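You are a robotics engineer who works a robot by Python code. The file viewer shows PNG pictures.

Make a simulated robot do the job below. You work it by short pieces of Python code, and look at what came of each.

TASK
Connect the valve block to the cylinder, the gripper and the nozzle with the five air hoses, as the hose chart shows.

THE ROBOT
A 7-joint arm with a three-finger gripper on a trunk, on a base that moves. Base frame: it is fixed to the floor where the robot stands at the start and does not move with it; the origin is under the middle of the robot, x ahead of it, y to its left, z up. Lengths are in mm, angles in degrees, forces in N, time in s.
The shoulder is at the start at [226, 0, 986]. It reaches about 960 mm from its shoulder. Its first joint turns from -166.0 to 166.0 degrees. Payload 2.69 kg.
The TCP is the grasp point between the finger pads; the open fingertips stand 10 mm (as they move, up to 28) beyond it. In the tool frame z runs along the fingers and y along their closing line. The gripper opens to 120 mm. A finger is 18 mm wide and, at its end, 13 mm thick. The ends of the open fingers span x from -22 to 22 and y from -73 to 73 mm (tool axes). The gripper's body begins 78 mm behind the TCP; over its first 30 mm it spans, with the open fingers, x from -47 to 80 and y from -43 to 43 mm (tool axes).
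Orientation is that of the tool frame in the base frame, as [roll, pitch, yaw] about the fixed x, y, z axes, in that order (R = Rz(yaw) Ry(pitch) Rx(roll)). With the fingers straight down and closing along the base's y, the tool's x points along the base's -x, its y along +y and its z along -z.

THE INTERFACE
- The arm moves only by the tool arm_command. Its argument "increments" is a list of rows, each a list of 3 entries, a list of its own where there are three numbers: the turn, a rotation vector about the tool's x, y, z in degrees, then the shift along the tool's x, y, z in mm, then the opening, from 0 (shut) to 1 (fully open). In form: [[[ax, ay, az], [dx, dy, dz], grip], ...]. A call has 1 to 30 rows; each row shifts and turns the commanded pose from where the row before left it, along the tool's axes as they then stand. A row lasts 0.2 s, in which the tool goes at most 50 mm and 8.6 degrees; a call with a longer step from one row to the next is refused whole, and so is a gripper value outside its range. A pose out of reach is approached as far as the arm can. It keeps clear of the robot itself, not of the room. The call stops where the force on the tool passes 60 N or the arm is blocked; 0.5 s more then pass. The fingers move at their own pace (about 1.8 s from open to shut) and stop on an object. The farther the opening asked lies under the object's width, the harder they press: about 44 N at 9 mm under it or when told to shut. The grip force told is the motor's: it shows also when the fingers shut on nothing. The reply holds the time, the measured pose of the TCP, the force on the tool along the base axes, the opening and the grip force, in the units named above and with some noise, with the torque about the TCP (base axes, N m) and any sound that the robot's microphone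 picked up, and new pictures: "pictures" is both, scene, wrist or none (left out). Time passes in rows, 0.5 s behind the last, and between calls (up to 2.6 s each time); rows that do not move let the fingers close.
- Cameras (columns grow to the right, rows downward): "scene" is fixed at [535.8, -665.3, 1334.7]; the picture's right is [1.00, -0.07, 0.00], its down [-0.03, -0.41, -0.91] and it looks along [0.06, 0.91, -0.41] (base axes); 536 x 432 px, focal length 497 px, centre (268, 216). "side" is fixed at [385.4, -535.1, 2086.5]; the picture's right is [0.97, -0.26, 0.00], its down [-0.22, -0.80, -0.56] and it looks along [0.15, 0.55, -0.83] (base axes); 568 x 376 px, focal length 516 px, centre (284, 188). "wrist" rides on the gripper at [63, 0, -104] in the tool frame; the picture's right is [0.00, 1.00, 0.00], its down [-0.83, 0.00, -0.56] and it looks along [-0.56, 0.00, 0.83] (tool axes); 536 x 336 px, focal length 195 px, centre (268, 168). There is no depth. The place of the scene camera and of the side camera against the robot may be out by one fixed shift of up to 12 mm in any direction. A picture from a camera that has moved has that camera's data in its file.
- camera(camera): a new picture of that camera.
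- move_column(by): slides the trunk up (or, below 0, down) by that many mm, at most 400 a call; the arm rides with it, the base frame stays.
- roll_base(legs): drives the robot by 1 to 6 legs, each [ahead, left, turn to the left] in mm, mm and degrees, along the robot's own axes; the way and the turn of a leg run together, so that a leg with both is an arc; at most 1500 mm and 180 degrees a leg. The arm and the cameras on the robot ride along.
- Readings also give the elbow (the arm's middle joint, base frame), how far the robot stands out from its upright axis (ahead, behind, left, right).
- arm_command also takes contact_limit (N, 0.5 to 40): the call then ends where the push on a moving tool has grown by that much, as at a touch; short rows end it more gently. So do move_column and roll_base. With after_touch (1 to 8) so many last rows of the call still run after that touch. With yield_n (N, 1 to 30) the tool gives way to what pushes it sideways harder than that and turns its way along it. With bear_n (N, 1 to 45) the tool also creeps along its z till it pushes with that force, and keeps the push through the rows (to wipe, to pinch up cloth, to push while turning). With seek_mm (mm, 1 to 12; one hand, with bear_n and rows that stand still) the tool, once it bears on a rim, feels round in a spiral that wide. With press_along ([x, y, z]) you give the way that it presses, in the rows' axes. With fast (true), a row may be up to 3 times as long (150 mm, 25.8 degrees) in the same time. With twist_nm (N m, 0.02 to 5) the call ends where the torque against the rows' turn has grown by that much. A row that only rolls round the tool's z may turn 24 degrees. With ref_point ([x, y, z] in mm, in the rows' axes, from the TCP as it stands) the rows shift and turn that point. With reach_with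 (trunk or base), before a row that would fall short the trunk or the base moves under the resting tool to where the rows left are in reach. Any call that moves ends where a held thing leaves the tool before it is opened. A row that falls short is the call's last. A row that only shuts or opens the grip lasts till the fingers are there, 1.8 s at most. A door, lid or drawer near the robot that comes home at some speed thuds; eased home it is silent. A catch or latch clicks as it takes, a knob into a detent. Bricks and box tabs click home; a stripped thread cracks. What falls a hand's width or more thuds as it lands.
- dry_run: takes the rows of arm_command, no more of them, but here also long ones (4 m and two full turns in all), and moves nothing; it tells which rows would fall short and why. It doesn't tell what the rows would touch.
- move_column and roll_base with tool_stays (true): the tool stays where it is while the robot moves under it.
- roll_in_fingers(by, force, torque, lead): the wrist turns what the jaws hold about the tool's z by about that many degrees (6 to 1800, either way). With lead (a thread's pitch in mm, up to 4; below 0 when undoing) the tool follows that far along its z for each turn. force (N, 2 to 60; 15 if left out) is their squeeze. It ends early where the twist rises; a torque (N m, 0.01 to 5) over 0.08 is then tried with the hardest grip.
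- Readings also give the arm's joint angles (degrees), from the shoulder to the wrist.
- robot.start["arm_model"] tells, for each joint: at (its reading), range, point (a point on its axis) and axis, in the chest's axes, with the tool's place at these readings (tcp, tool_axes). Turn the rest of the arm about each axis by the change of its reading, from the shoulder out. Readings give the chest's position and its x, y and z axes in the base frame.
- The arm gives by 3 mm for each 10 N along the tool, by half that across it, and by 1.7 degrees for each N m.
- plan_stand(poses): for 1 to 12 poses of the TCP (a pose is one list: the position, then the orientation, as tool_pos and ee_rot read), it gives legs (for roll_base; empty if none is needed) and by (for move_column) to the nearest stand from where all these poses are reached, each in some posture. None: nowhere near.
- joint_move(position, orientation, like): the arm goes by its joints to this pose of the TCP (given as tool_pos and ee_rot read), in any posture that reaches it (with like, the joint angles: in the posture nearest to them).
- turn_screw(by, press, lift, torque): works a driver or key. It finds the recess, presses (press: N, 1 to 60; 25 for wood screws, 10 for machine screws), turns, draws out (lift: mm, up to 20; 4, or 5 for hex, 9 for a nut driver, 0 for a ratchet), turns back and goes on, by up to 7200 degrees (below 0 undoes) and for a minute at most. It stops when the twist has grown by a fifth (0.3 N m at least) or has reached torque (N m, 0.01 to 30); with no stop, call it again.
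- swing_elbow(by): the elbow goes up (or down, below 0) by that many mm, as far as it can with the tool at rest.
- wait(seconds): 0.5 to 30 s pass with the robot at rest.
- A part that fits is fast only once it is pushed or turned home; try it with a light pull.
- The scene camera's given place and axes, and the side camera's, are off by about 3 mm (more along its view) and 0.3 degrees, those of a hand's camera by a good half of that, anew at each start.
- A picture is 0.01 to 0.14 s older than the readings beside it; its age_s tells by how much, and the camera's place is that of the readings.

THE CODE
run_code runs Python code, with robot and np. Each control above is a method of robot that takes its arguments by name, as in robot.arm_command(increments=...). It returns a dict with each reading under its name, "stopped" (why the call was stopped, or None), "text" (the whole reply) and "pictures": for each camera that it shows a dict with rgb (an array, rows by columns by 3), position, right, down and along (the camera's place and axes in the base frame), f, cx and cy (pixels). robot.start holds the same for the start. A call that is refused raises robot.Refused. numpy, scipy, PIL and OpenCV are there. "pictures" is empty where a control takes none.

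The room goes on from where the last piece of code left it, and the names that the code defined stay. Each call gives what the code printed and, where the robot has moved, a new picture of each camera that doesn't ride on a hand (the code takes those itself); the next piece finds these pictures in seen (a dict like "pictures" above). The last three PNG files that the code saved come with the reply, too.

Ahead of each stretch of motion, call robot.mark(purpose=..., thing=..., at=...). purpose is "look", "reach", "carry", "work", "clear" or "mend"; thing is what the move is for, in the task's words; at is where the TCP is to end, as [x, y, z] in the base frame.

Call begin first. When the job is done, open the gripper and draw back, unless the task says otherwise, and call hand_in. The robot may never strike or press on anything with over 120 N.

Request:
begin()

```text
The code runs in /workdir/runs/start0.
time: 0.0
tool_pos: [256.4, 315.5, 1137.2]
ee_rot: [-180.0, 0.0, -180.0]
ft_force: [0.1, 0.5, 0.2]
moment: [-0.02, 0.01, -0.01]
opening: 119.9
grip_force: 0.0
joint angles: [-17.1, 122.1, -47.9, 103.8, -44.0, 115.2, -35.7]
elbow: [498.1, 110.6, 1195.1]
trunk travel left (down, up): [-563.0, 50.0]
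robot x, y, heading: [-0.5, -2.2, -0.1]
stands out: [571.0, 306.0, 396.0, 306.0]
chest position: [126.0, 0.9, 984.8]
chest axes: [[1.0, 0.0, 0.0], [0.0, 1.0, 0.0], [0.0, 0.0, 1.0]]
at 0 s; pictures: scene, side
```

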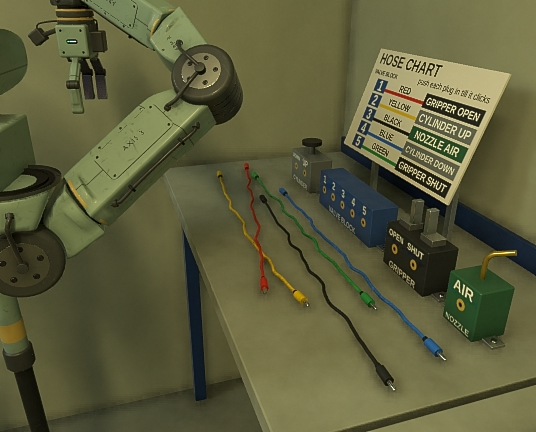

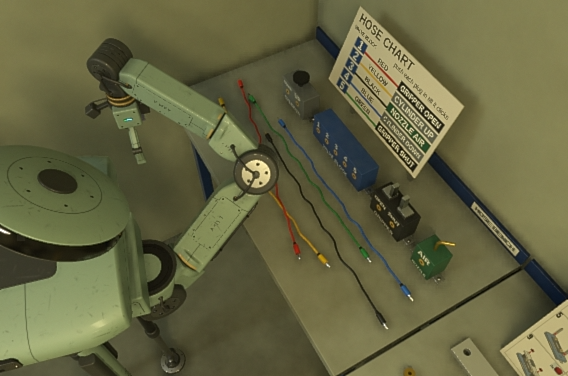

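```python
from PIL import Image
import cv2, json
s=robot.start
print(s.keys())
for k,v in s.items():
    if k not in('pictures','text'): print(k,v)
for k,p in s['pictures'].items():
    print(k,{a:b for a,b in p.items() if a!='rgb'})
def crop(p,box,sc,name):
    im=Image.fromarray(np.asarray(p['rgb'] if isinstance(p,dict) else p).astype(np.uint8)).crop(box)
    im=im.resize((int(im.width*sc),int(im.height*sc)),Image.BICUBIC); im.save(name)
crop(s['pictures']['scene'],(330,40,530,220),5,'a.png')
crop(s['pictures']['scene'],(200,120,536,410),4,'b.png')
crop(s['pictures']['side'],(200,50,480,340),4,'c.png')
```

```text
dict_keys(['stopped', 'text', 'time', 'tool_pos', 'ee_rot', 'ft_force', 'moment', 'opening', 'grip_force', 'joint angles', 'elbow', 'trunk travel left (down, up)', 'robot x, y, heading', 'stands out', 'chest position', 'chest axes', 'pictures', 'arm_model'])
stopped None
time 0.0
tool_pos [256.4, 315.5, 1137.2]
ee_rot [-180.0, 0.0, -180.0]
ft_force [0.1, 0.5, 0.2]
moment [-0.02, 0.01, -0.01]
opening 119.9
grip_force 0.0
joint angles [-17.1, 122.1, -47.9, 103.8, -44.0, 115.2, -35.7]
elbow [498.1, 110.6, 1195.1]
trunk travel left (down, up) [-563.0, 50.0]
robot x, y, heading [-0.5, -2.2, -0.1]
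stands out [571.0, 306.0, 396.0, 306.0]
chest position [126.0, 0.9, 984.8]
chest axes [[1.0, 0.0, 0.0], [0.0, 1.0, 0.0], [0.0, 0.0, 1.0]]
arm_model {'at': [-17.06, 122.06, -47.89, 103.81, -43.99, 115.16, -35.69], 'range': [[-164.0, 164.0], [-66.0, 124.0], [-147.0, 147.0], [2.0, 147.0], [-164.0, 164.0], [-115.0, 115.0], [-172.0, 172.0]], 'point': [[100.0, 0.0, 100.0], [100.0, 0.0, 0.0], [187.5, 26.9, 57.3], [372.0, 110.8, 211.2], [310.3, 185.3, 283.1], [130.4, 314.5, 387.2], [130.4, 314.5, 317.2]], 'axis': [[0.0, 0.0, -1.0], [0.2934, -0.956, 0.0], [0.8102, 0.2486, 0.5309], [-0.1798, -0.7566, 0.6287], [-0.7352, 0.528, 0.4252], [-0.5833, -0.8123, 0.0002], [-0.0001, -0.0001, -1.0]], 'slides': [False, False, False, False, False, False, False], 'tcp': [130.4, 314.5, 151.8], 'tool_axes': [[-1.0, -0.0002, 0.0001], [-0.0002, 1.0, -0.0001], [-0.0001, -0.0001, -1.0]]}
scene {'position': array([ 535.8, -665.3, 1334.7]), 'right': array([ 0.9978, -0.067 ,  0.    ]), 'down': array([-0.0273, -0.4064, -0.9133]), 'along': array([ 0.0612,  0.9112, -0.4073]), 'f': 497.4, 'cx': 268.0, 'cy': 216.0, 'age_s': 0.098}
wrist {'position': array([ 194.2,  315. , 1243.8]), 'right': array([-0.0052,  1.    ,  0.0011]), 'down': array([0.8313, 0.0036, 0.5558]), 'along': array([ 0.5558,  0.0038, -0.8313]), 'f': 194.7, 'cx': 268.0, 'cy': 168.0, 'age_s': 0.044}
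side {'position': array([ 385.4, -535.1, 2086.5]), 'right': array([ 0.9654, -0.2609,  0.    ]), 'down': array([-0.2153, -0.7965, -0.565 ]), 'along': array([ 0.1474,  0.5455, -0.8251]), 'f': 516.5, 'cx': 284.0, 'cy': 188.0, 'age_s': 0.055}
at 0 s; pictures: a.png, b.png, c.png
```

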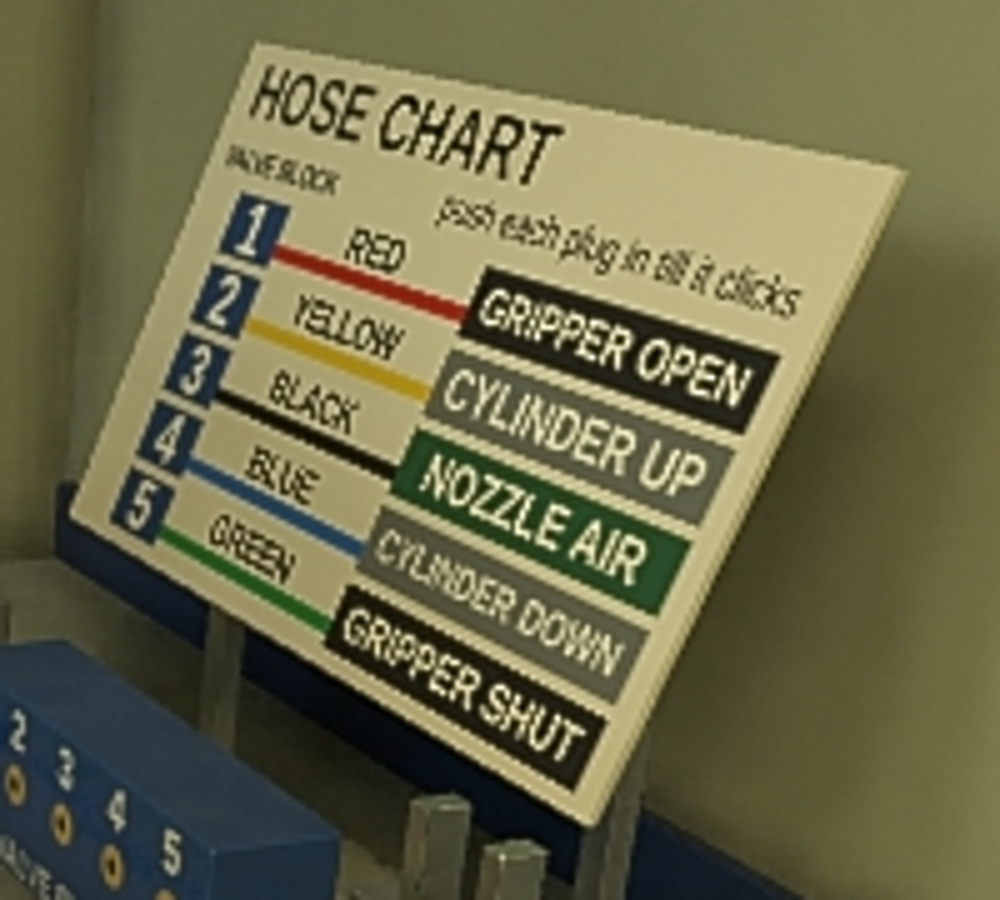

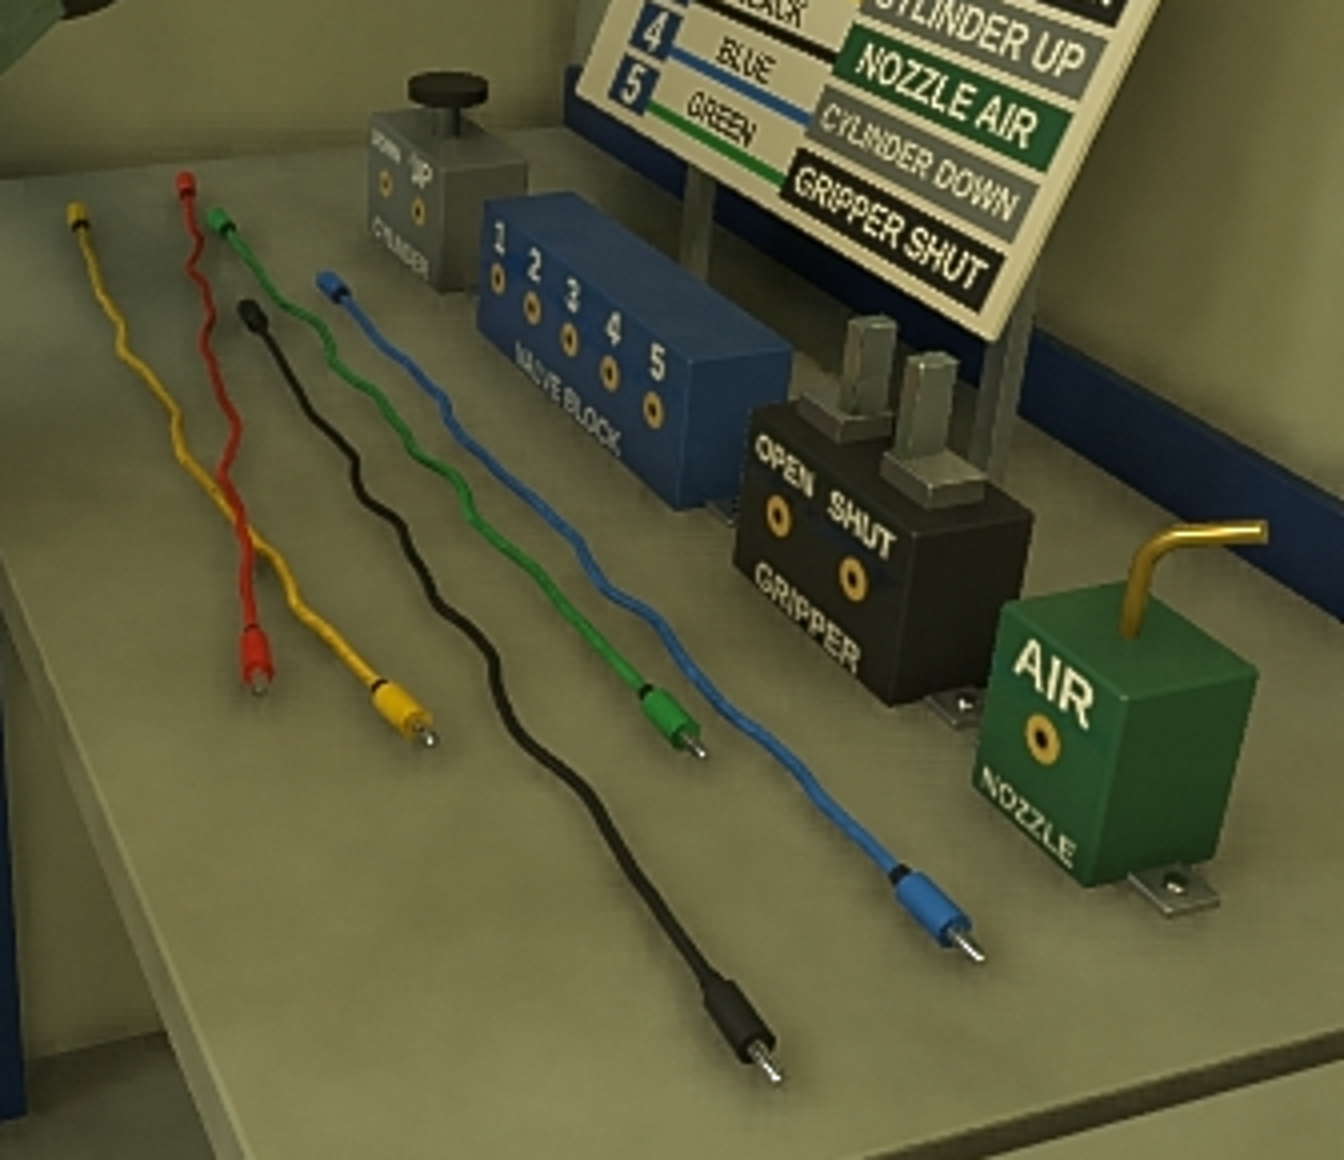

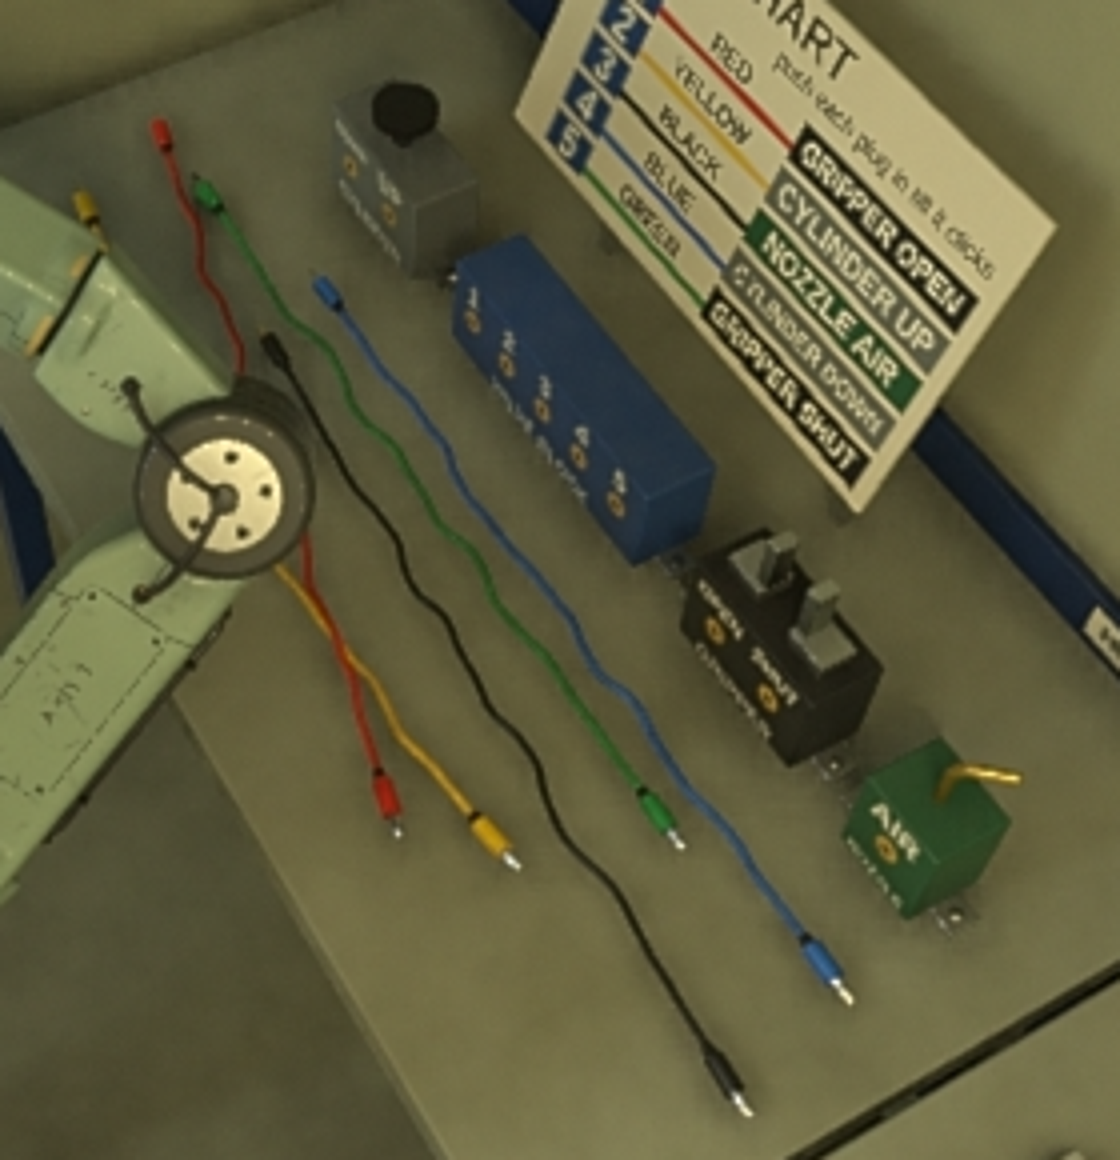

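```python
def avgpic(cam,n=6):
    ps=[robot.camera(camera=cam)['pictures'][cam] for _ in range(n)]
    p=dict(ps[-1]); p['rgb']=np.mean([q['rgb'].astype(float) for q in ps],0)
    for k in ('position','right','down','along'): p[k]=np.mean([q[k] for q in ps],0)
    return p
S0=avgpic('scene'); D0=avgpic('side'); W0=avgpic('wrist',3)
def ray(p,uv):
    d=np.array(p['along'])+np.array(p['right'])*(uv[0]-p['cx'])/p['f']+np.array(p['down'])*(uv[1]-p['cy'])/p['f']
    return np.array(p['position'],float),d/np.linalg.norm(d)
def proj(p,X):
    d=np.array(X,float)-p['position']; z=d@p['along']
    return np.stack([p['cx']+p['f']*(d@p['right'])/z,p['cy']+p['f']*(d@p['down'])/z],-1)
def tri(*obs):
    A=np.zeros((3,3));b=np.zeros(3);rs=[ray(p,uv) for p,uv in obs]
    for o,d in rs:
        M=np.eye(3)-np.outer(d,d);A+=M;b+=M@o
    X=np.linalg.solve(A,b)
    return X,[round(float(np.linalg.norm(np.cross(X-o,d))),1) for o,d in rs]
def onz(p,uv,z):
    o,d=ray(p,uv);return o+d*(z-o[2])/d[2]
np.set_printoptions(precision=1,suppress=True,linewidth=150)
sb=lambda x,y:(200+x/4,120+y/4); db=lambda x,y:(200+x/4,50+y/4)
pts={'DOWN':((386,183),(350,166)),'UP':((419,212),(389,216)),'1':((497,279),(473,321)),'2':((532,308),(507,364)),'3':((569,340),(542,409)),'4':((609,374),(579,456)),'5':((653,410),(616,505)),'OPEN':((778,516),(714,631)),'SHUT':((852,579),(767,699)),'AIR':((1042,738),(885,850)),
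'redR':((256,655),(386,795)),'yelR':((402,709),(490,836)),'grnR':((668,717),(657,812)),'bluR':((932,908),(822,962)),'blkR':((738,1019),(724,1075)),
'redL':((185,185),(161,134)),'yelL':((78,214),(85,206)),'grnL':((219,221),(206,194)),'bluL':((331,284),(326,292)),'blkL':((252,315),(273,349))}
for k,(a,b) in pts.items():
    print(k,*tri((S0,sb(*a)),(D0,db(*b))))
crop(W0,(0,0,536,336),2,'a.png')
crop(S0,(200,130,340,230),8,'b.png')
crop(D0,(200,60,340,160),8,'c.png')
```

```text
DOWN [698.2 588.6 918.6] [2.3, 2.3]
UP [712.6 529.1 918.6] [2.7, 2.7]
1 [743.4 412.  917.1] [3.3, 3.3]
2 [755.4 366.5 916.7] [3.1, 3.1]
3 [767.2 320.5 916. ] [3.1, 3.1]
4 [778.9 273.3 916.1] [3.4, 3.4]
5 [790.1 225.6 916.9] [2.9, 2.9]
OPEN [819.  111.1 916.1] [2.8, 2.8]
SHUT [833.4  52.8 916.2] [2.9, 2.9]
AIR [863.9 -68.1 916.2] [2.8, 2.8]
redR [580.1  67.3 880.3] [2.0, 2.0]
yelR [637.1  21.3 880.4] [1.8, 1.8]
grnR [746.6  10.3 879. ] [2.9, 2.9]
bluR [ 810.2 -114.2  878.2] [2.9, 2.9]
blkR [ 724.3 -167.7  880.8] [2.5, 2.5]
redL [567.3 696.5 884.6] [2.7, 2.7]
yelL [491.9 631.2 887. ] [2.1, 2.1]
grnL [588.3 623.3 882.4] [2.3, 2.3]
bluL [653.6 496.8 883.5] [2.7, 2.7]
blkL [601.  453.9 881.2] [2.3, 2.3]
at 0 s; pictures: a.png, b.png, c.png
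```

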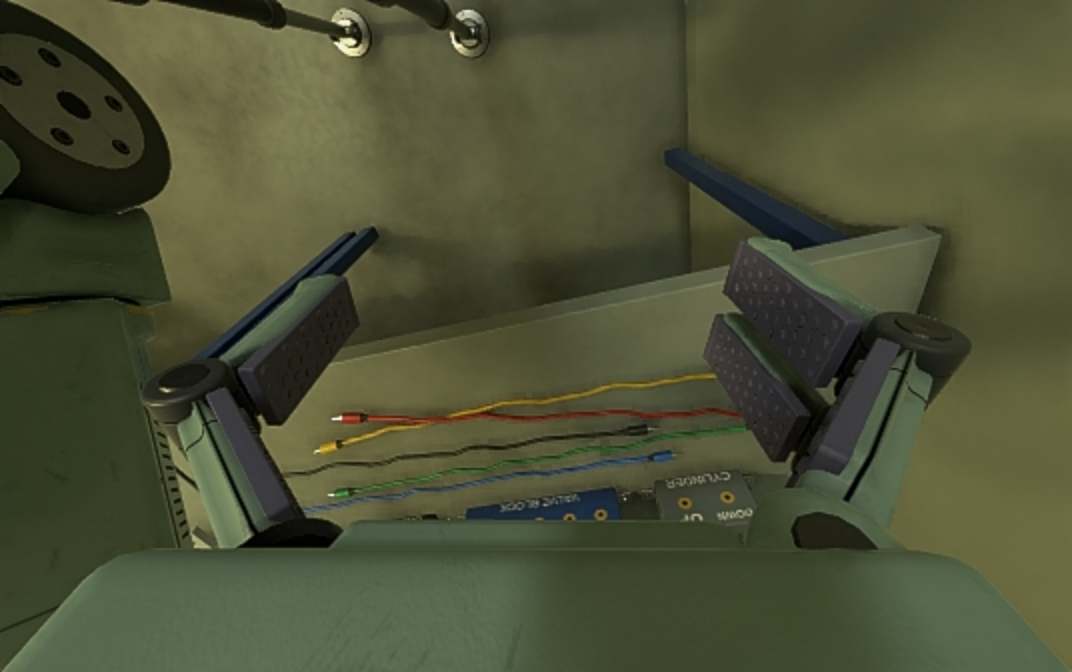

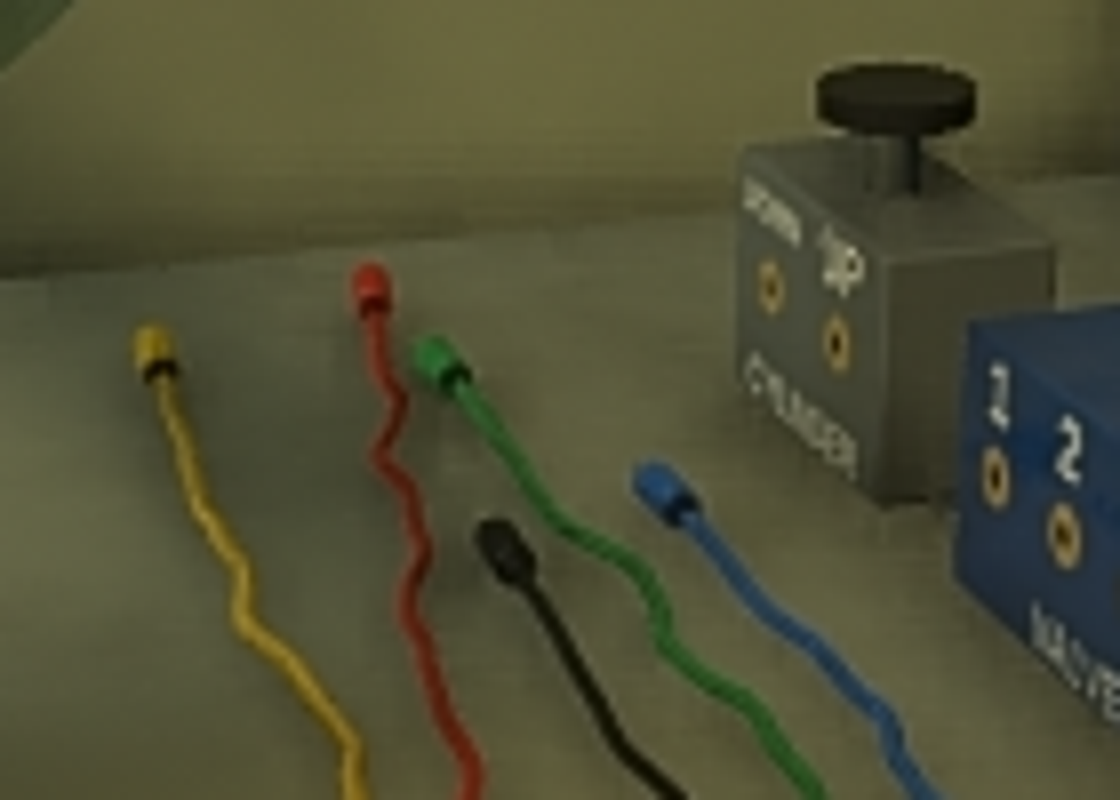

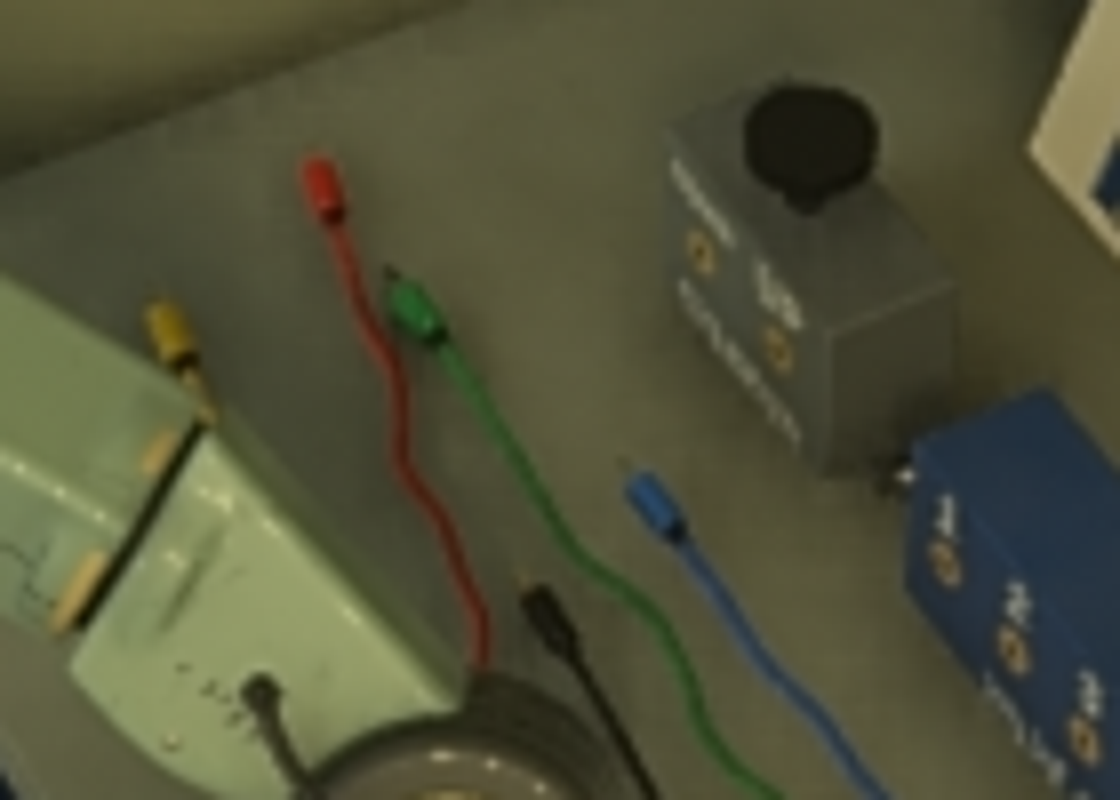

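```python
from scipy.spatial.transform import Rotation as Rot, Slerp
from scipy.optimize import least_squares
TH=14.16; O=np.array([767.2,320.5,0])
def axes(th): 
    a=np.radians(th); return np.array([np.cos(a),np.sin(a),0]),np.array([-np.sin(a),np.cos(a),0])
N,T=axes(TH)
uvz=lambda X:np.array([(X-O)@N,(X-O)@T,X[2]])
xyz=lambda u,v,z:O+u*N+v*T+np.array([0,0,z])
for k,(a,b) in {'blk corner low':((679,508),(637,563)),'blk top':((693,360),(640,501)),'noz low':((1088,885),(905,917)),'noztop':((1126,697),(932,872)),'jaw':((930,358),(820,589)),'knob':((447,83),(405,105)),'pipe':((1266,530),(1019,778)),'chart lowR':((992,340),(859,511)),'chart lowL':((577,95),(516,115)),'bluR tip':((981,959),(851,1001)),'bluR rear':((897,870),(805,937)),'blkR tip':((778,1079),(749,1113))}.items():
    X,e=tri((S0,sb(*a)),(D0,db(*b)));print(k,X,uvz(X),e)
print('chart top',uvz(tri((S0,(511,74)),(D0,(464,106.5)))[0]))
for nm,uv in {'edge1':(200+180/4,50+700/4),'edge2':(200+440/4,50+1150/4),'wall':(200,83),'wall2':(310,42),'gap':(200+800/4,50+1155/4)}.items(): print(nm,onz(D0,uv,872),uvz(onz(D0,uv,872)))
AM=s['arm_model']
def fk(q,full=False):
    M=np.eye(4);P=[]
    for i in range(7):
        a=np.array(AM['axis'][i]);a=a/np.linalg.norm(a);p=np.array(AM['point'][i])
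        P.append(M[:3,:3]@p+M[:3,3])
        R=Rot.from_rotvec(a*np.radians(q[i]-AM['at'][i])).as_matrix()
        G=np.eye(4);G[:3,:3]=R;G[:3,3]=p-R@p;M=M@G
    r=(M[:3,:3]@np.array(AM['tcp'])+M[:3,3],M[:3,:3]@np.array(AM['tool_axes']).T)
    return r+(np.array(P),) if full else r
print(fk([0]*7,True))
P3={k:tri((S0,sb(*a)),(D0,db(*b)))[0] for k,(a,b) in pts.items()}
def Rdown(h): return Rot.from_euler('xyz',[180,0,180+h],degrees=True).as_matrix()
poses=[list(P3['redL']+[0,0,20])+[180,0,180+90],list(P3['blkR']+[0,0,20])+[180,0,180-76],list(P3['bluR']+[0,0,20])+[180,0,180-76],list(P3['redR']+[0,0,20])+[180,0,180-90],list(P3['yelL']+[0,0,20])+[180,0,180+95],list(P3['AIR']+[-20,0,80])+[180,0,194],list(P3['DOWN']+[-20,0,80])+[180,0,194],list(P3['redL']+[0,0,120])+[180,0,180+90]]
print(robot.plan_stand(poses=[[float(x) for x in p] for p in poses])['text'])
crop(S0,(20,0,140,130),8,'a.png'); crop(D0,(80,80,170,180),8,'b.png')
```

```text
blk corner low [801.8 202.1 873.5] [   4.6 -123.2  873.5] [3.7, 3.7]
blk top [797.1 200.1 954.4] [  -0.5 -124.1  954.4] [0.3, 0.3]
noz low [875.9 -97.  871.1] [   3.2 -431.4  871.1] [2.6, 2.6]
noztop [ 869.2 -105.8  958.1] [  -5.4 -438.3  958.1] [1.6, 1.6]
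jaw [ 860.4   71.6 1009.1] [  29.5 -264.1 1009.1] [1.9, 1.9]
knob [734.4 569.  991.7] [ 29.  249.  991.7] [3.2, 3.2]
pipe [ 921.8  -82.1 1008.5] [  51.4 -428.2 1008.5] [2.1, 2.1]
chart lowR [915.6 132.5 990.3] [  97.9 -218.6  990.3] [3.1, 3.1]
chart lowL [812.3 537.9 991.1] [ 96.9 199.7 991.1] [3.1, 3.1]
bluR tip [ 816.7 -143.   879.3] [ -65.4 -461.5  879.3] [3.3, 3.3]
bluR rear [804.1 -97.1 882. ] [ -66.3 -414.   882. ] [3.8, 3.8]
blkR tip [ 730.5 -192.8  878.6] [-161.1 -488.7  878.6] [2.8, 2.8]
chart top [ 181.2 -218.5 1214.6]
edge1 [468.3 177.9 872. ] [-324.7  -65.2  872. ]
edge2 [ 549.6 -164.3  872. ] [-329.6 -416.9  872. ]
wall [443.8 747.1 872. ] [-209.2  492.8  872. ]
wall2 [854.2 847.5 872. ] [213.3 489.7 872. ]
gap [ 755.1 -223.   872. ] [-144.7 -524.   872. ]
(array([ 100. ,    0. , -955.4]), array([[-1.,  0.,  0.],
       [ 0.,  1.,  0.],
       [-0.,  0., -1.]]), array([[ 100. ,    0. ,  100. ],
       [ 100. ,    0. ,    0. ],
       [ 100. ,    0. , -108. ],
       [ 135.2,   -0.1, -360. ],
       [ 100. ,   -0. , -475.3],
       [ 100. ,   -0. , -720. ],
       [ 100. ,   -0. , -790. ]]))
legs: [[150.0, 225.0, 0.0]]
by: 0.0
at 0 s; pictures: scene, side, a.png, b.png
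```

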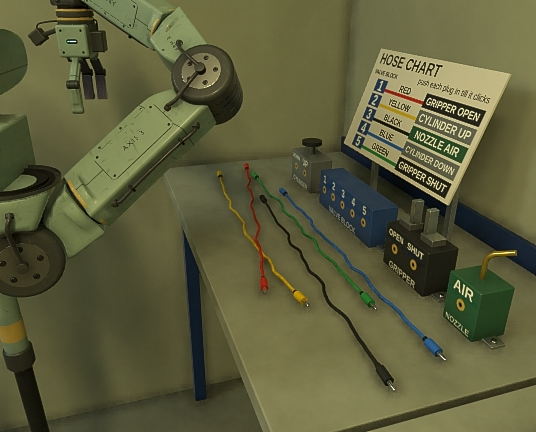

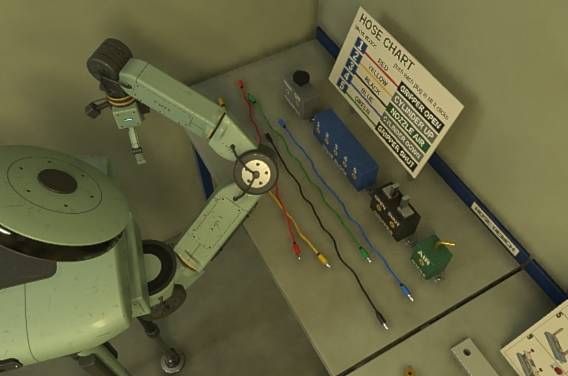

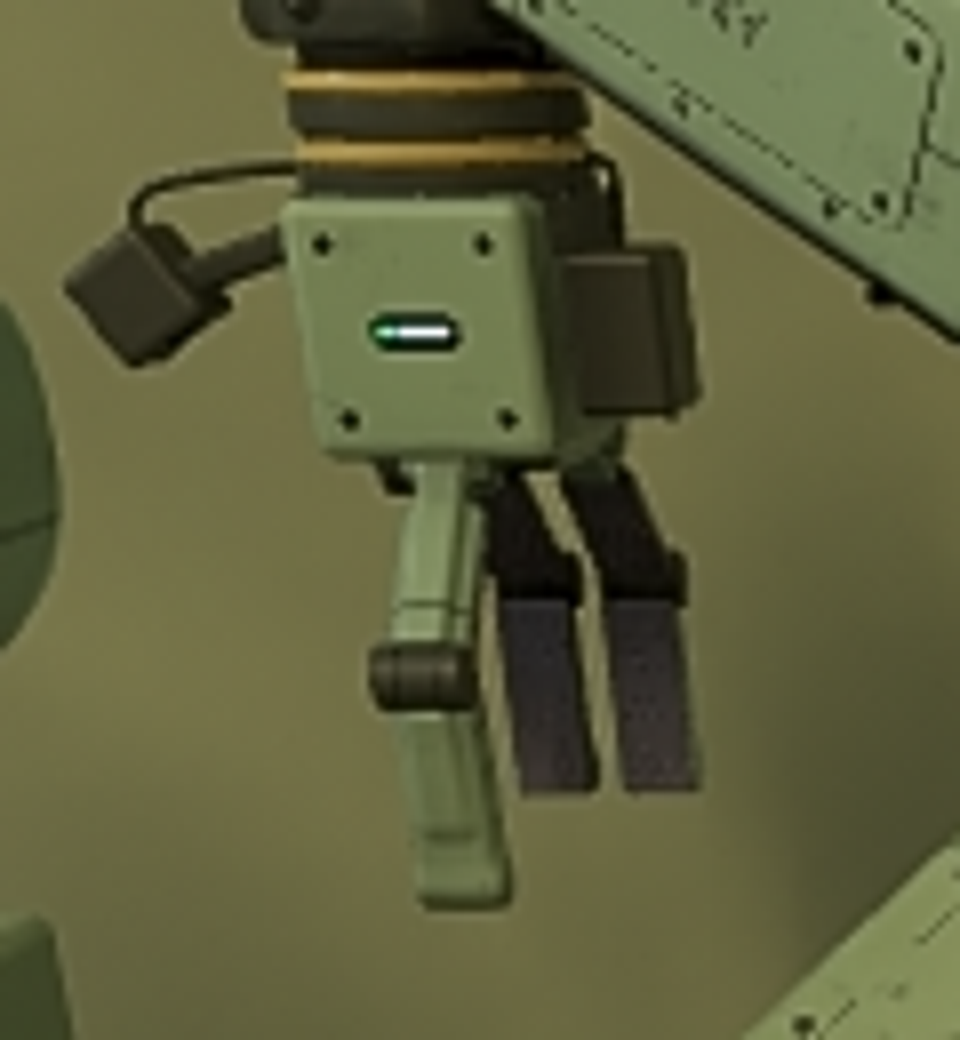

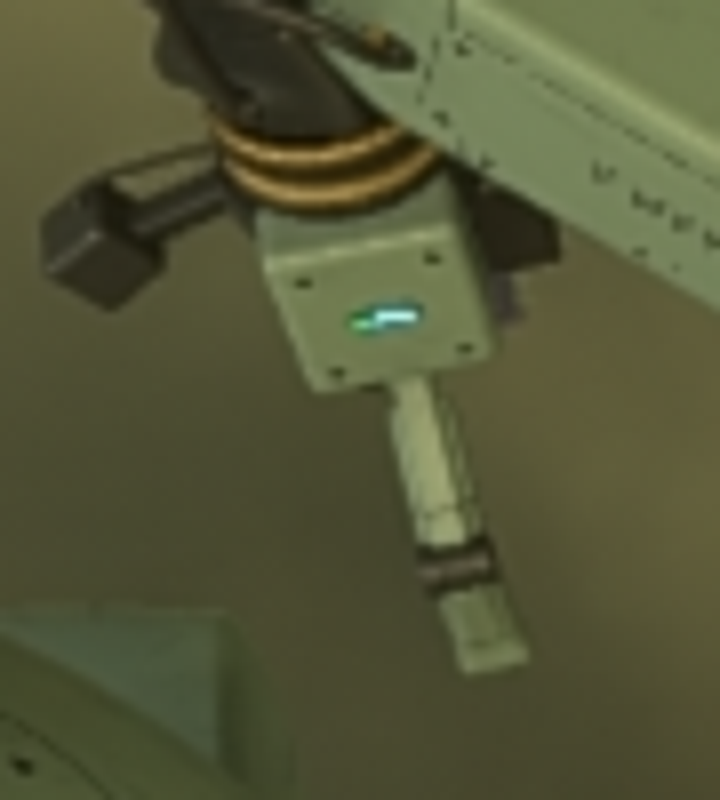

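```python
print('thumb tip',tri((S0,(77.8,113.1)),(D0,(142.1,163.5))),'expect',[256.4,242.5,1127.2])
r=robot.camera(camera='wrist'); print(r['text'])
robot.mark(purpose='reach',thing='blue hose',at=[291,475,1137])
r=robot.roll_base(legs=[[35,160,0]]); print(r['text'])
```

```text
thumb tip (array([ 257.4,  240.2, 1141.2]), [0.7, 0.7]) expect [256.4, 242.5, 1127.2]
taken
time: 2.1
tool_pos: [290.9, 475.0, 1137.3]
ee_rot: [-180.0, 0.0, -180.0]
ft_force: [0.4, -0.2, -0.2]
moment: [-0.01, 0.01, 0.02]
opening: 119.9
grip_force: 0.2
joint angles: [-17.1, 122.1, -47.9, 103.8, -44.0, 115.2, -35.7]
elbow: [535.7, 270.5, 1199.2]
trunk travel left (down, up): [-563.0, 50.0]
robot x, y, heading: [36.6, 161.3, 0.2]
stands out: [571.0, 306.0, 396.0, 306.0]
chest position: [160.4, 159.5, 987.5]
chest axes: [[1.0, 0.0001, 0.0], [-0.0001, 1.0, -0.0004], [0.0, 0.0004, 1.0]]
at 2 s; pictures: scene, side
```

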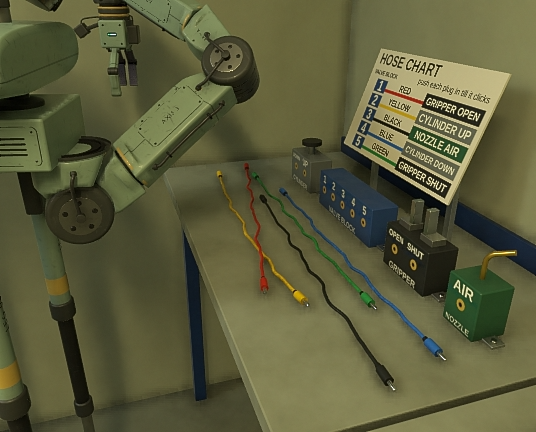

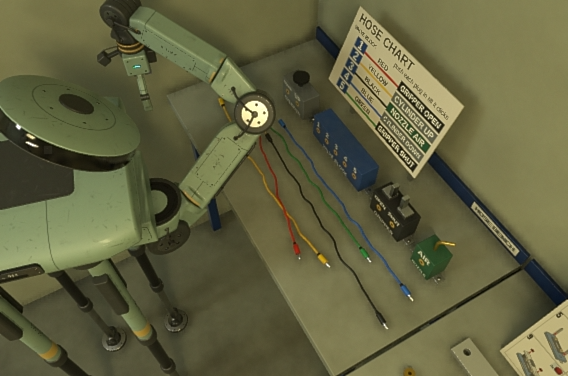

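```python
LAST=r; LOG=[]
def pose(r): return np.array(r['tool_pos'],float),Rot.from_euler('xyz',r['ee_rot'],degrees=True).as_matrix()
CP,CR=pose(r); CG=1.0
def brief(r):
    p,R=pose(r)
    print('t',r['time'],'pos',p,'uvz',uvz(p),'rot',r['ee_rot'],'F',r['ft_force'],'M',r['moment'],'open',r['opening'],r['grip_force'],'q',r['joint angles'],'elb',r['elbow'],'stop',r['stopped'])
    known=('time','tool_pos','ee_rot','ft_force','moment','opening','grip_force','joint angles','elbow','trunk','robot x','stands','chest')
    for l in r['text'].split('\n'):
        if l.strip() and not l.startswith(known): print('   >>',l)
def torows(seq,p0,R0):
    rows=[]
    for p,R,g in seq:
        rv=Rot.from_matrix(R0.T@R).as_rotvec(degrees=True); d=R0.T@(p-p0)
        rows.append([[float(x) for x in rv],[float(x) for x in d],float(np.clip(g,0,1))]); p0,R0=p,R
    return rows
def plan(wps,step=38,astep=7.5,rnd=35):
    # wps: (pos, heading or R, opening mm or None); corners are rounded, ends eased
    P=[CP];Rs=[CR];G=[CG]
    for p,h,g in wps:
        P.append(np.array(p,float));Rs.append(Rdown(h) if np.isscalar(h) else h);G.append(G[-1] if g is None else g/120)
    n=len(P)-1
    L=[max(np.linalg.norm(P[i+1]-P[i])/step,np.degrees(Rot.from_matrix(Rs[i].T@Rs[i+1]).magnitude())/astep,1e-3) for i in range(n)]
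    S=np.r_[0,np.cumsum(L)];P=np.array(P);sl=Slerp(S,Rot.from_matrix(np.array(Rs)))
    lin=lambda x:np.array([np.interp(x,S,P[:,k]) for k in range(3)])
    def at(x):
        for i in range(1,n):
            w=min(rnd/step,L[i-1]*.5,L[i]*.5)
            if abs(x-S[i])<w:
                t=(x-S[i]+w)/(2*w);return (1-t)**2*lin(S[i]-w)+2*t*(1-t)*P[i]+t*t*lin(S[i]+w)
        return lin(x)
    m=1
    while True:
        w=np.array([min(1,(i+.8)/2.4,(m-i-.4)/2.6) for i in range(m)])
        if w.sum()>=S[-1]:break
        m+=1
    xs=np.minimum(np.cumsum(w)/w.sum()*S[-1],S[-1])
    return [(at(x),sl(x).as_matrix(),G[min(n,int(np.searchsorted(S,x-1e-9)))]) for x in xs]
def run(seq,show=True,**kw):
    global CP,CR,CG,LAST
    while seq:
        part,seq=seq[:30],seq[30:]
        r=robot.arm_command(increments=torows(part,CP,CR),**kw);LAST=r;LOG.append(r)
        CG=part[-1][2]
        if r['stopped'] or kw.get('bear_n') or kw.get('yield_n'):
            CP,CR=pose(r);break
        CP,CR=part[-1][0].copy(),part[-1][1].copy()
    if show: brief(r); print('   err',pose(r)[0]-CP)
    return r
def go(wps,step=38,astep=7.5,rnd=35,**kw): return run(plan(wps,step,astep,rnd),**kw)
def dry(wps):
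    print(robot.dry_run(increments=torows([(np.array(p,float),Rdown(h),CG) for p,h,g in wps],CP,CR))['text'])
WP=[]
def wpic(name='a.png',n=4,sc=2.5):
    p=avgpic('wrist',n);p['tp'],p['tR']=pose(LAST);p['cp'],p['cR']=CP.copy(),CR.copy();p['open']=LAST['opening'];WP.append(p)
    if name: crop(p,(0,0,536,290),sc,name)
    return p
dry([(xyz(-125,110,985),8,50),(xyz(-100,-200,970),-25,44),(xyz(-65,-420,940),-76,44),(xyz(-65,-420,890),-76,44)])
robot.mark(purpose='reach',thing='blue hose, right plug',at=[808,-106,890])
go([(xyz(-125,110,985),8,44)],step=42)
w=wpic()
```

```text
every row is in reach
t 4.7 pos [619.5 396.7 984.5] uvz [-124.6  110.   984.5] rot [179.8, -0.1, -171.9] F [0.1, 0.4, -0.3] M [0.0, -0.01, -0.03] open 43.4 0.1 q [24.3, 108.7, -67.9, 106.3, -64.9, 104.4, -99.1] elb [580.3, 53.1, 1113.3] stop None
   >> joints allow a turn about the tool's z of: [280.0, -70.0]
   err [ 0.4  0.1 -0.5]
at 5 s; pictures: scene, side, a.png
```

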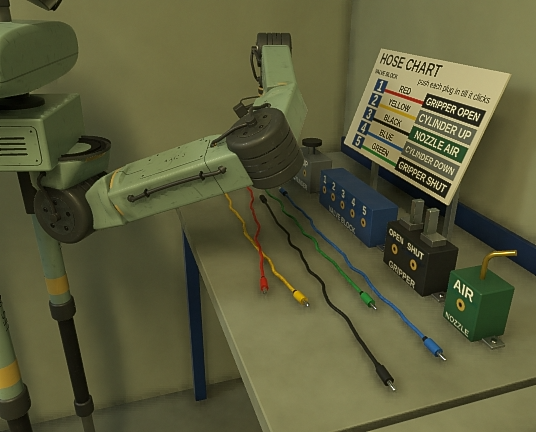

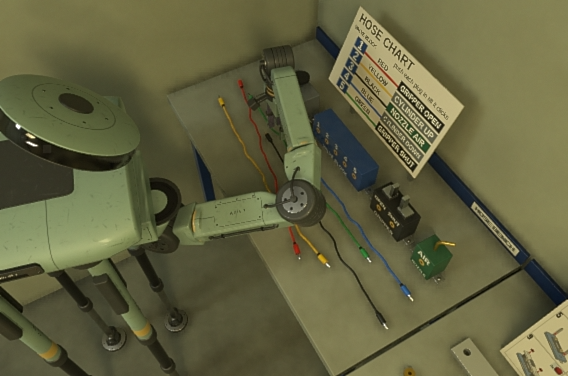

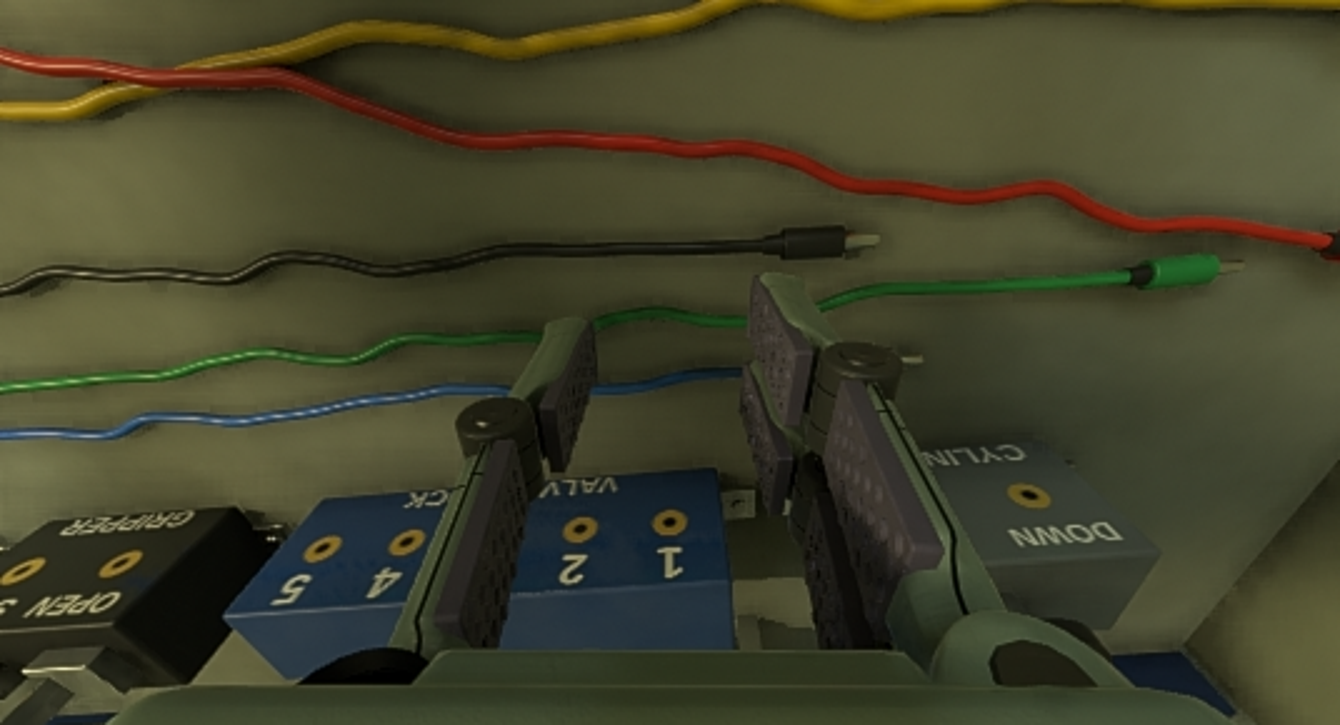

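```python
go([(xyz(-95,-215,965),-28,44)],step=42)
w=wpic()
```

```text
t 7.2 pos [728.9  88.9 965.8] uvz [ -93.8 -215.2  965.8] rot [-179.7, -0.1, 152.1] F [0.4, -0.4, -0.6] M [0.02, 0.02, -0.03] open 43.4 0.1 q [61.6, 107.9, -72.8, 99.2, -69.0, 103.4, -109.5] elb [449.0, -120.3, 1107.8] stop None
   >> joints allow a turn about the tool's z of: [290.0, -60.0]
   err [1.2 0.1 0.8]
at 7 s; pictures: scene, side, a.png
```

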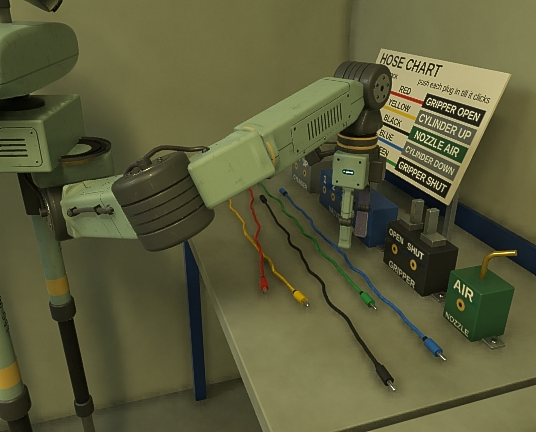

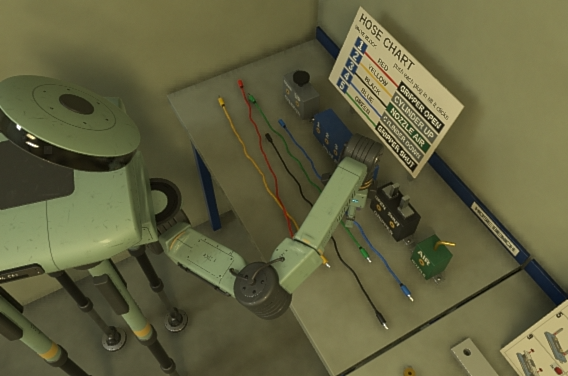

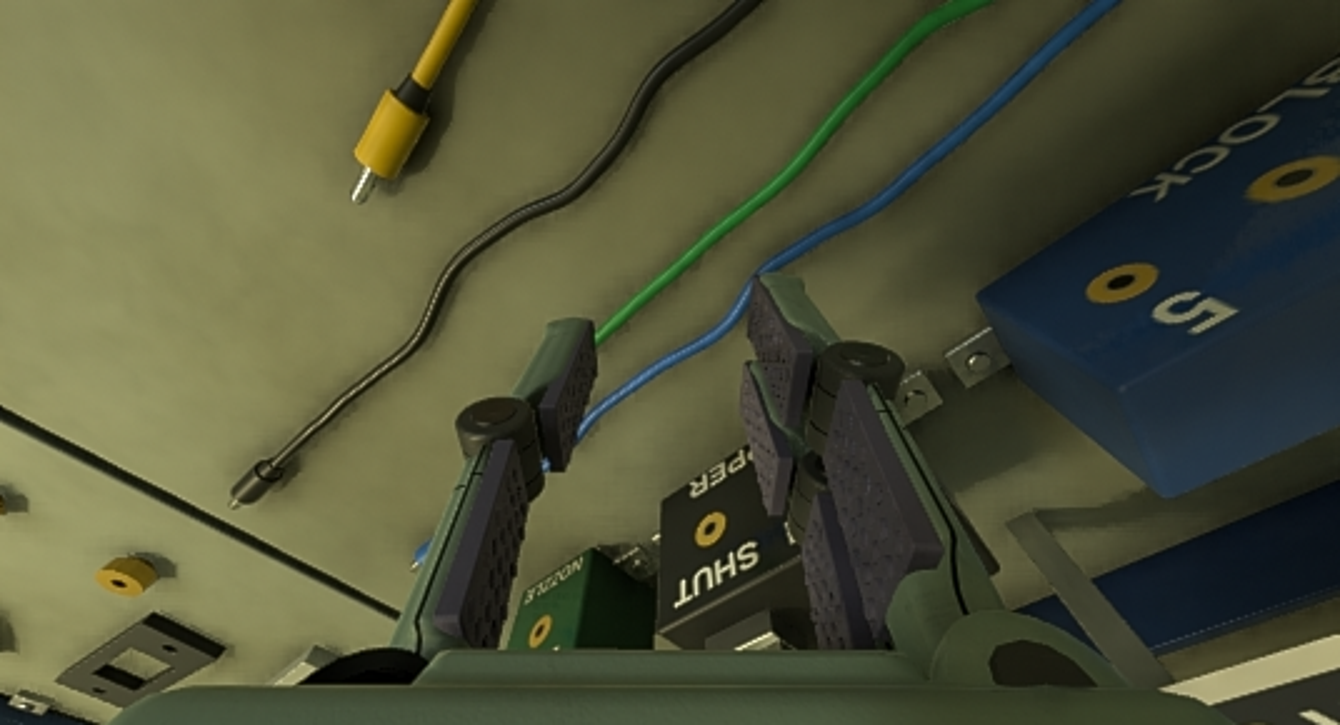

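```python
q=lambda x,y,sc=2.5:(x/sc,y/sc)
for k,a,b in [('5',(322,548),(1122,282)),('4',(407,542),(1296,178)),('SHUT',(23,570),(710,530))]:
    X,e=tri((WP[0],q(*a)),(WP[1],q(*b)));print(k,X,uvz(X),e,X-P3[k])
go([(xyz(-66,-420,935),-76,44)],step=42)
w=wpic()
```

```text
5 [788.8 230.  907.4] [ -1.2 -93.1 907.4] [0.0, 0.0] [-1.3  4.4 -9.5]
4 [777.4 276.5 907.3] [ -0.8 -45.2 907.3] [0.1, 0.1] [-1.4  3.2 -8.8]
SHUT [832.5  57.2 906.6] [  -1.1 -271.3  906.6] [0.3, 0.3] [-0.9  4.4 -9.5]
t 9.4 pos [ 805.3 -102.8  934.8] uvz [ -66.6 -419.8  934.8] rot [-179.8, -0.3, 103.9] F [-0.4, 0.2, -0.5] M [0.04, 0.03, 0.01] open 43.4 0.0 q [61.5, 106.3, -83.6, 68.2, -76.6, 102.0, -94.8] elb [457.5, -127.2, 1089.3] stop None
   >> joints allow a turn about the tool's z of: [270.0, -70.0]
   err [-0.7  0.1 -0.2]
at 9 s; pictures: scene, side, a.png
```

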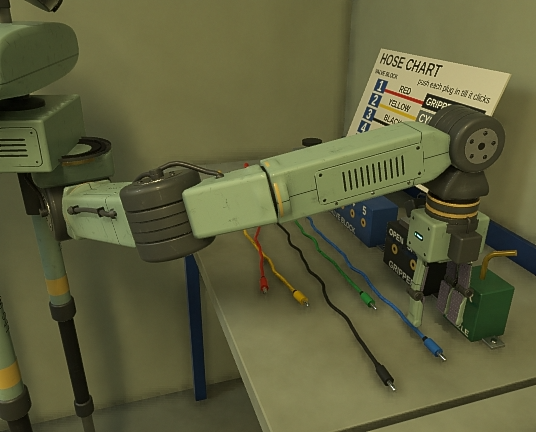

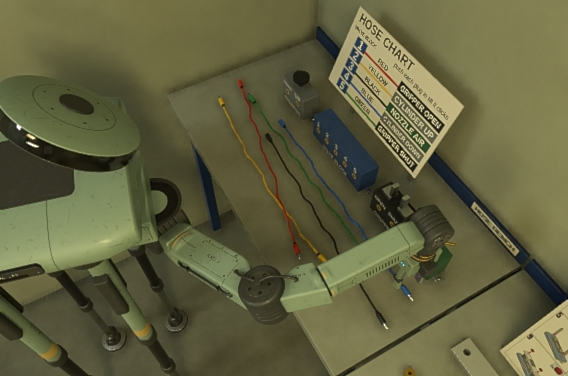

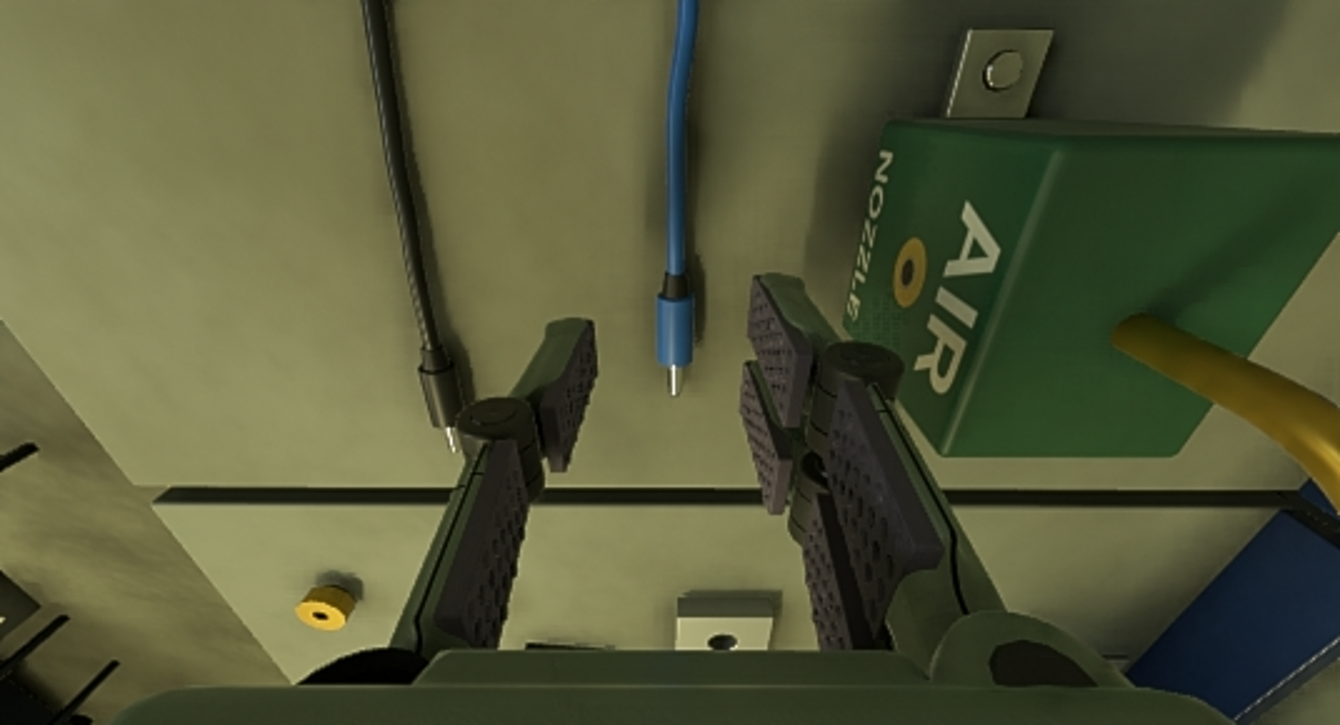

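```python
for p in WP:
    print(p['tR'].T@(p['position']-p['tp']), np.round(p['tR'].T@np.array([p['right'],p['down'],p['along']]).T,4).T.tolist(), p['cR'].T@(p['position']-p['cp']))
def bright(p,g=0.7): return np.clip(255*(p['rgb']/200)**g,0,255)
crop(bright(WP[2]),(205,95,335,215),9,'a.png')
crop(bright(W0),(330,105,450,245),8,'b.png')
crop(bright(W0),(100,120,200,230),8,'c.png')
```

```text
[  61.9    0.6 -105.5] [[0.0007, 1.0, -0.0], [-0.8305, 0.0005, -0.5572], [-0.5571, 0.0004, 0.8305]] [  61.3    0.1 -105.1]
[  63.9    0.3 -103.8] [[0.0081, 0.9999, -0.0023], [-0.832, 0.0055, -0.5547], [-0.5547, 0.0065, 0.8321]] [  62.7    1.4 -104.7]
[  63.4    2.  -106.3] [[0.0053, 1.0, 0.0007], [-0.8323, 0.0048, -0.5543], [-0.5542, 0.0024, 0.8323]] [  63.1    1.9 -106.4]
at 9 s; pictures: a.png, b.png, c.png
```

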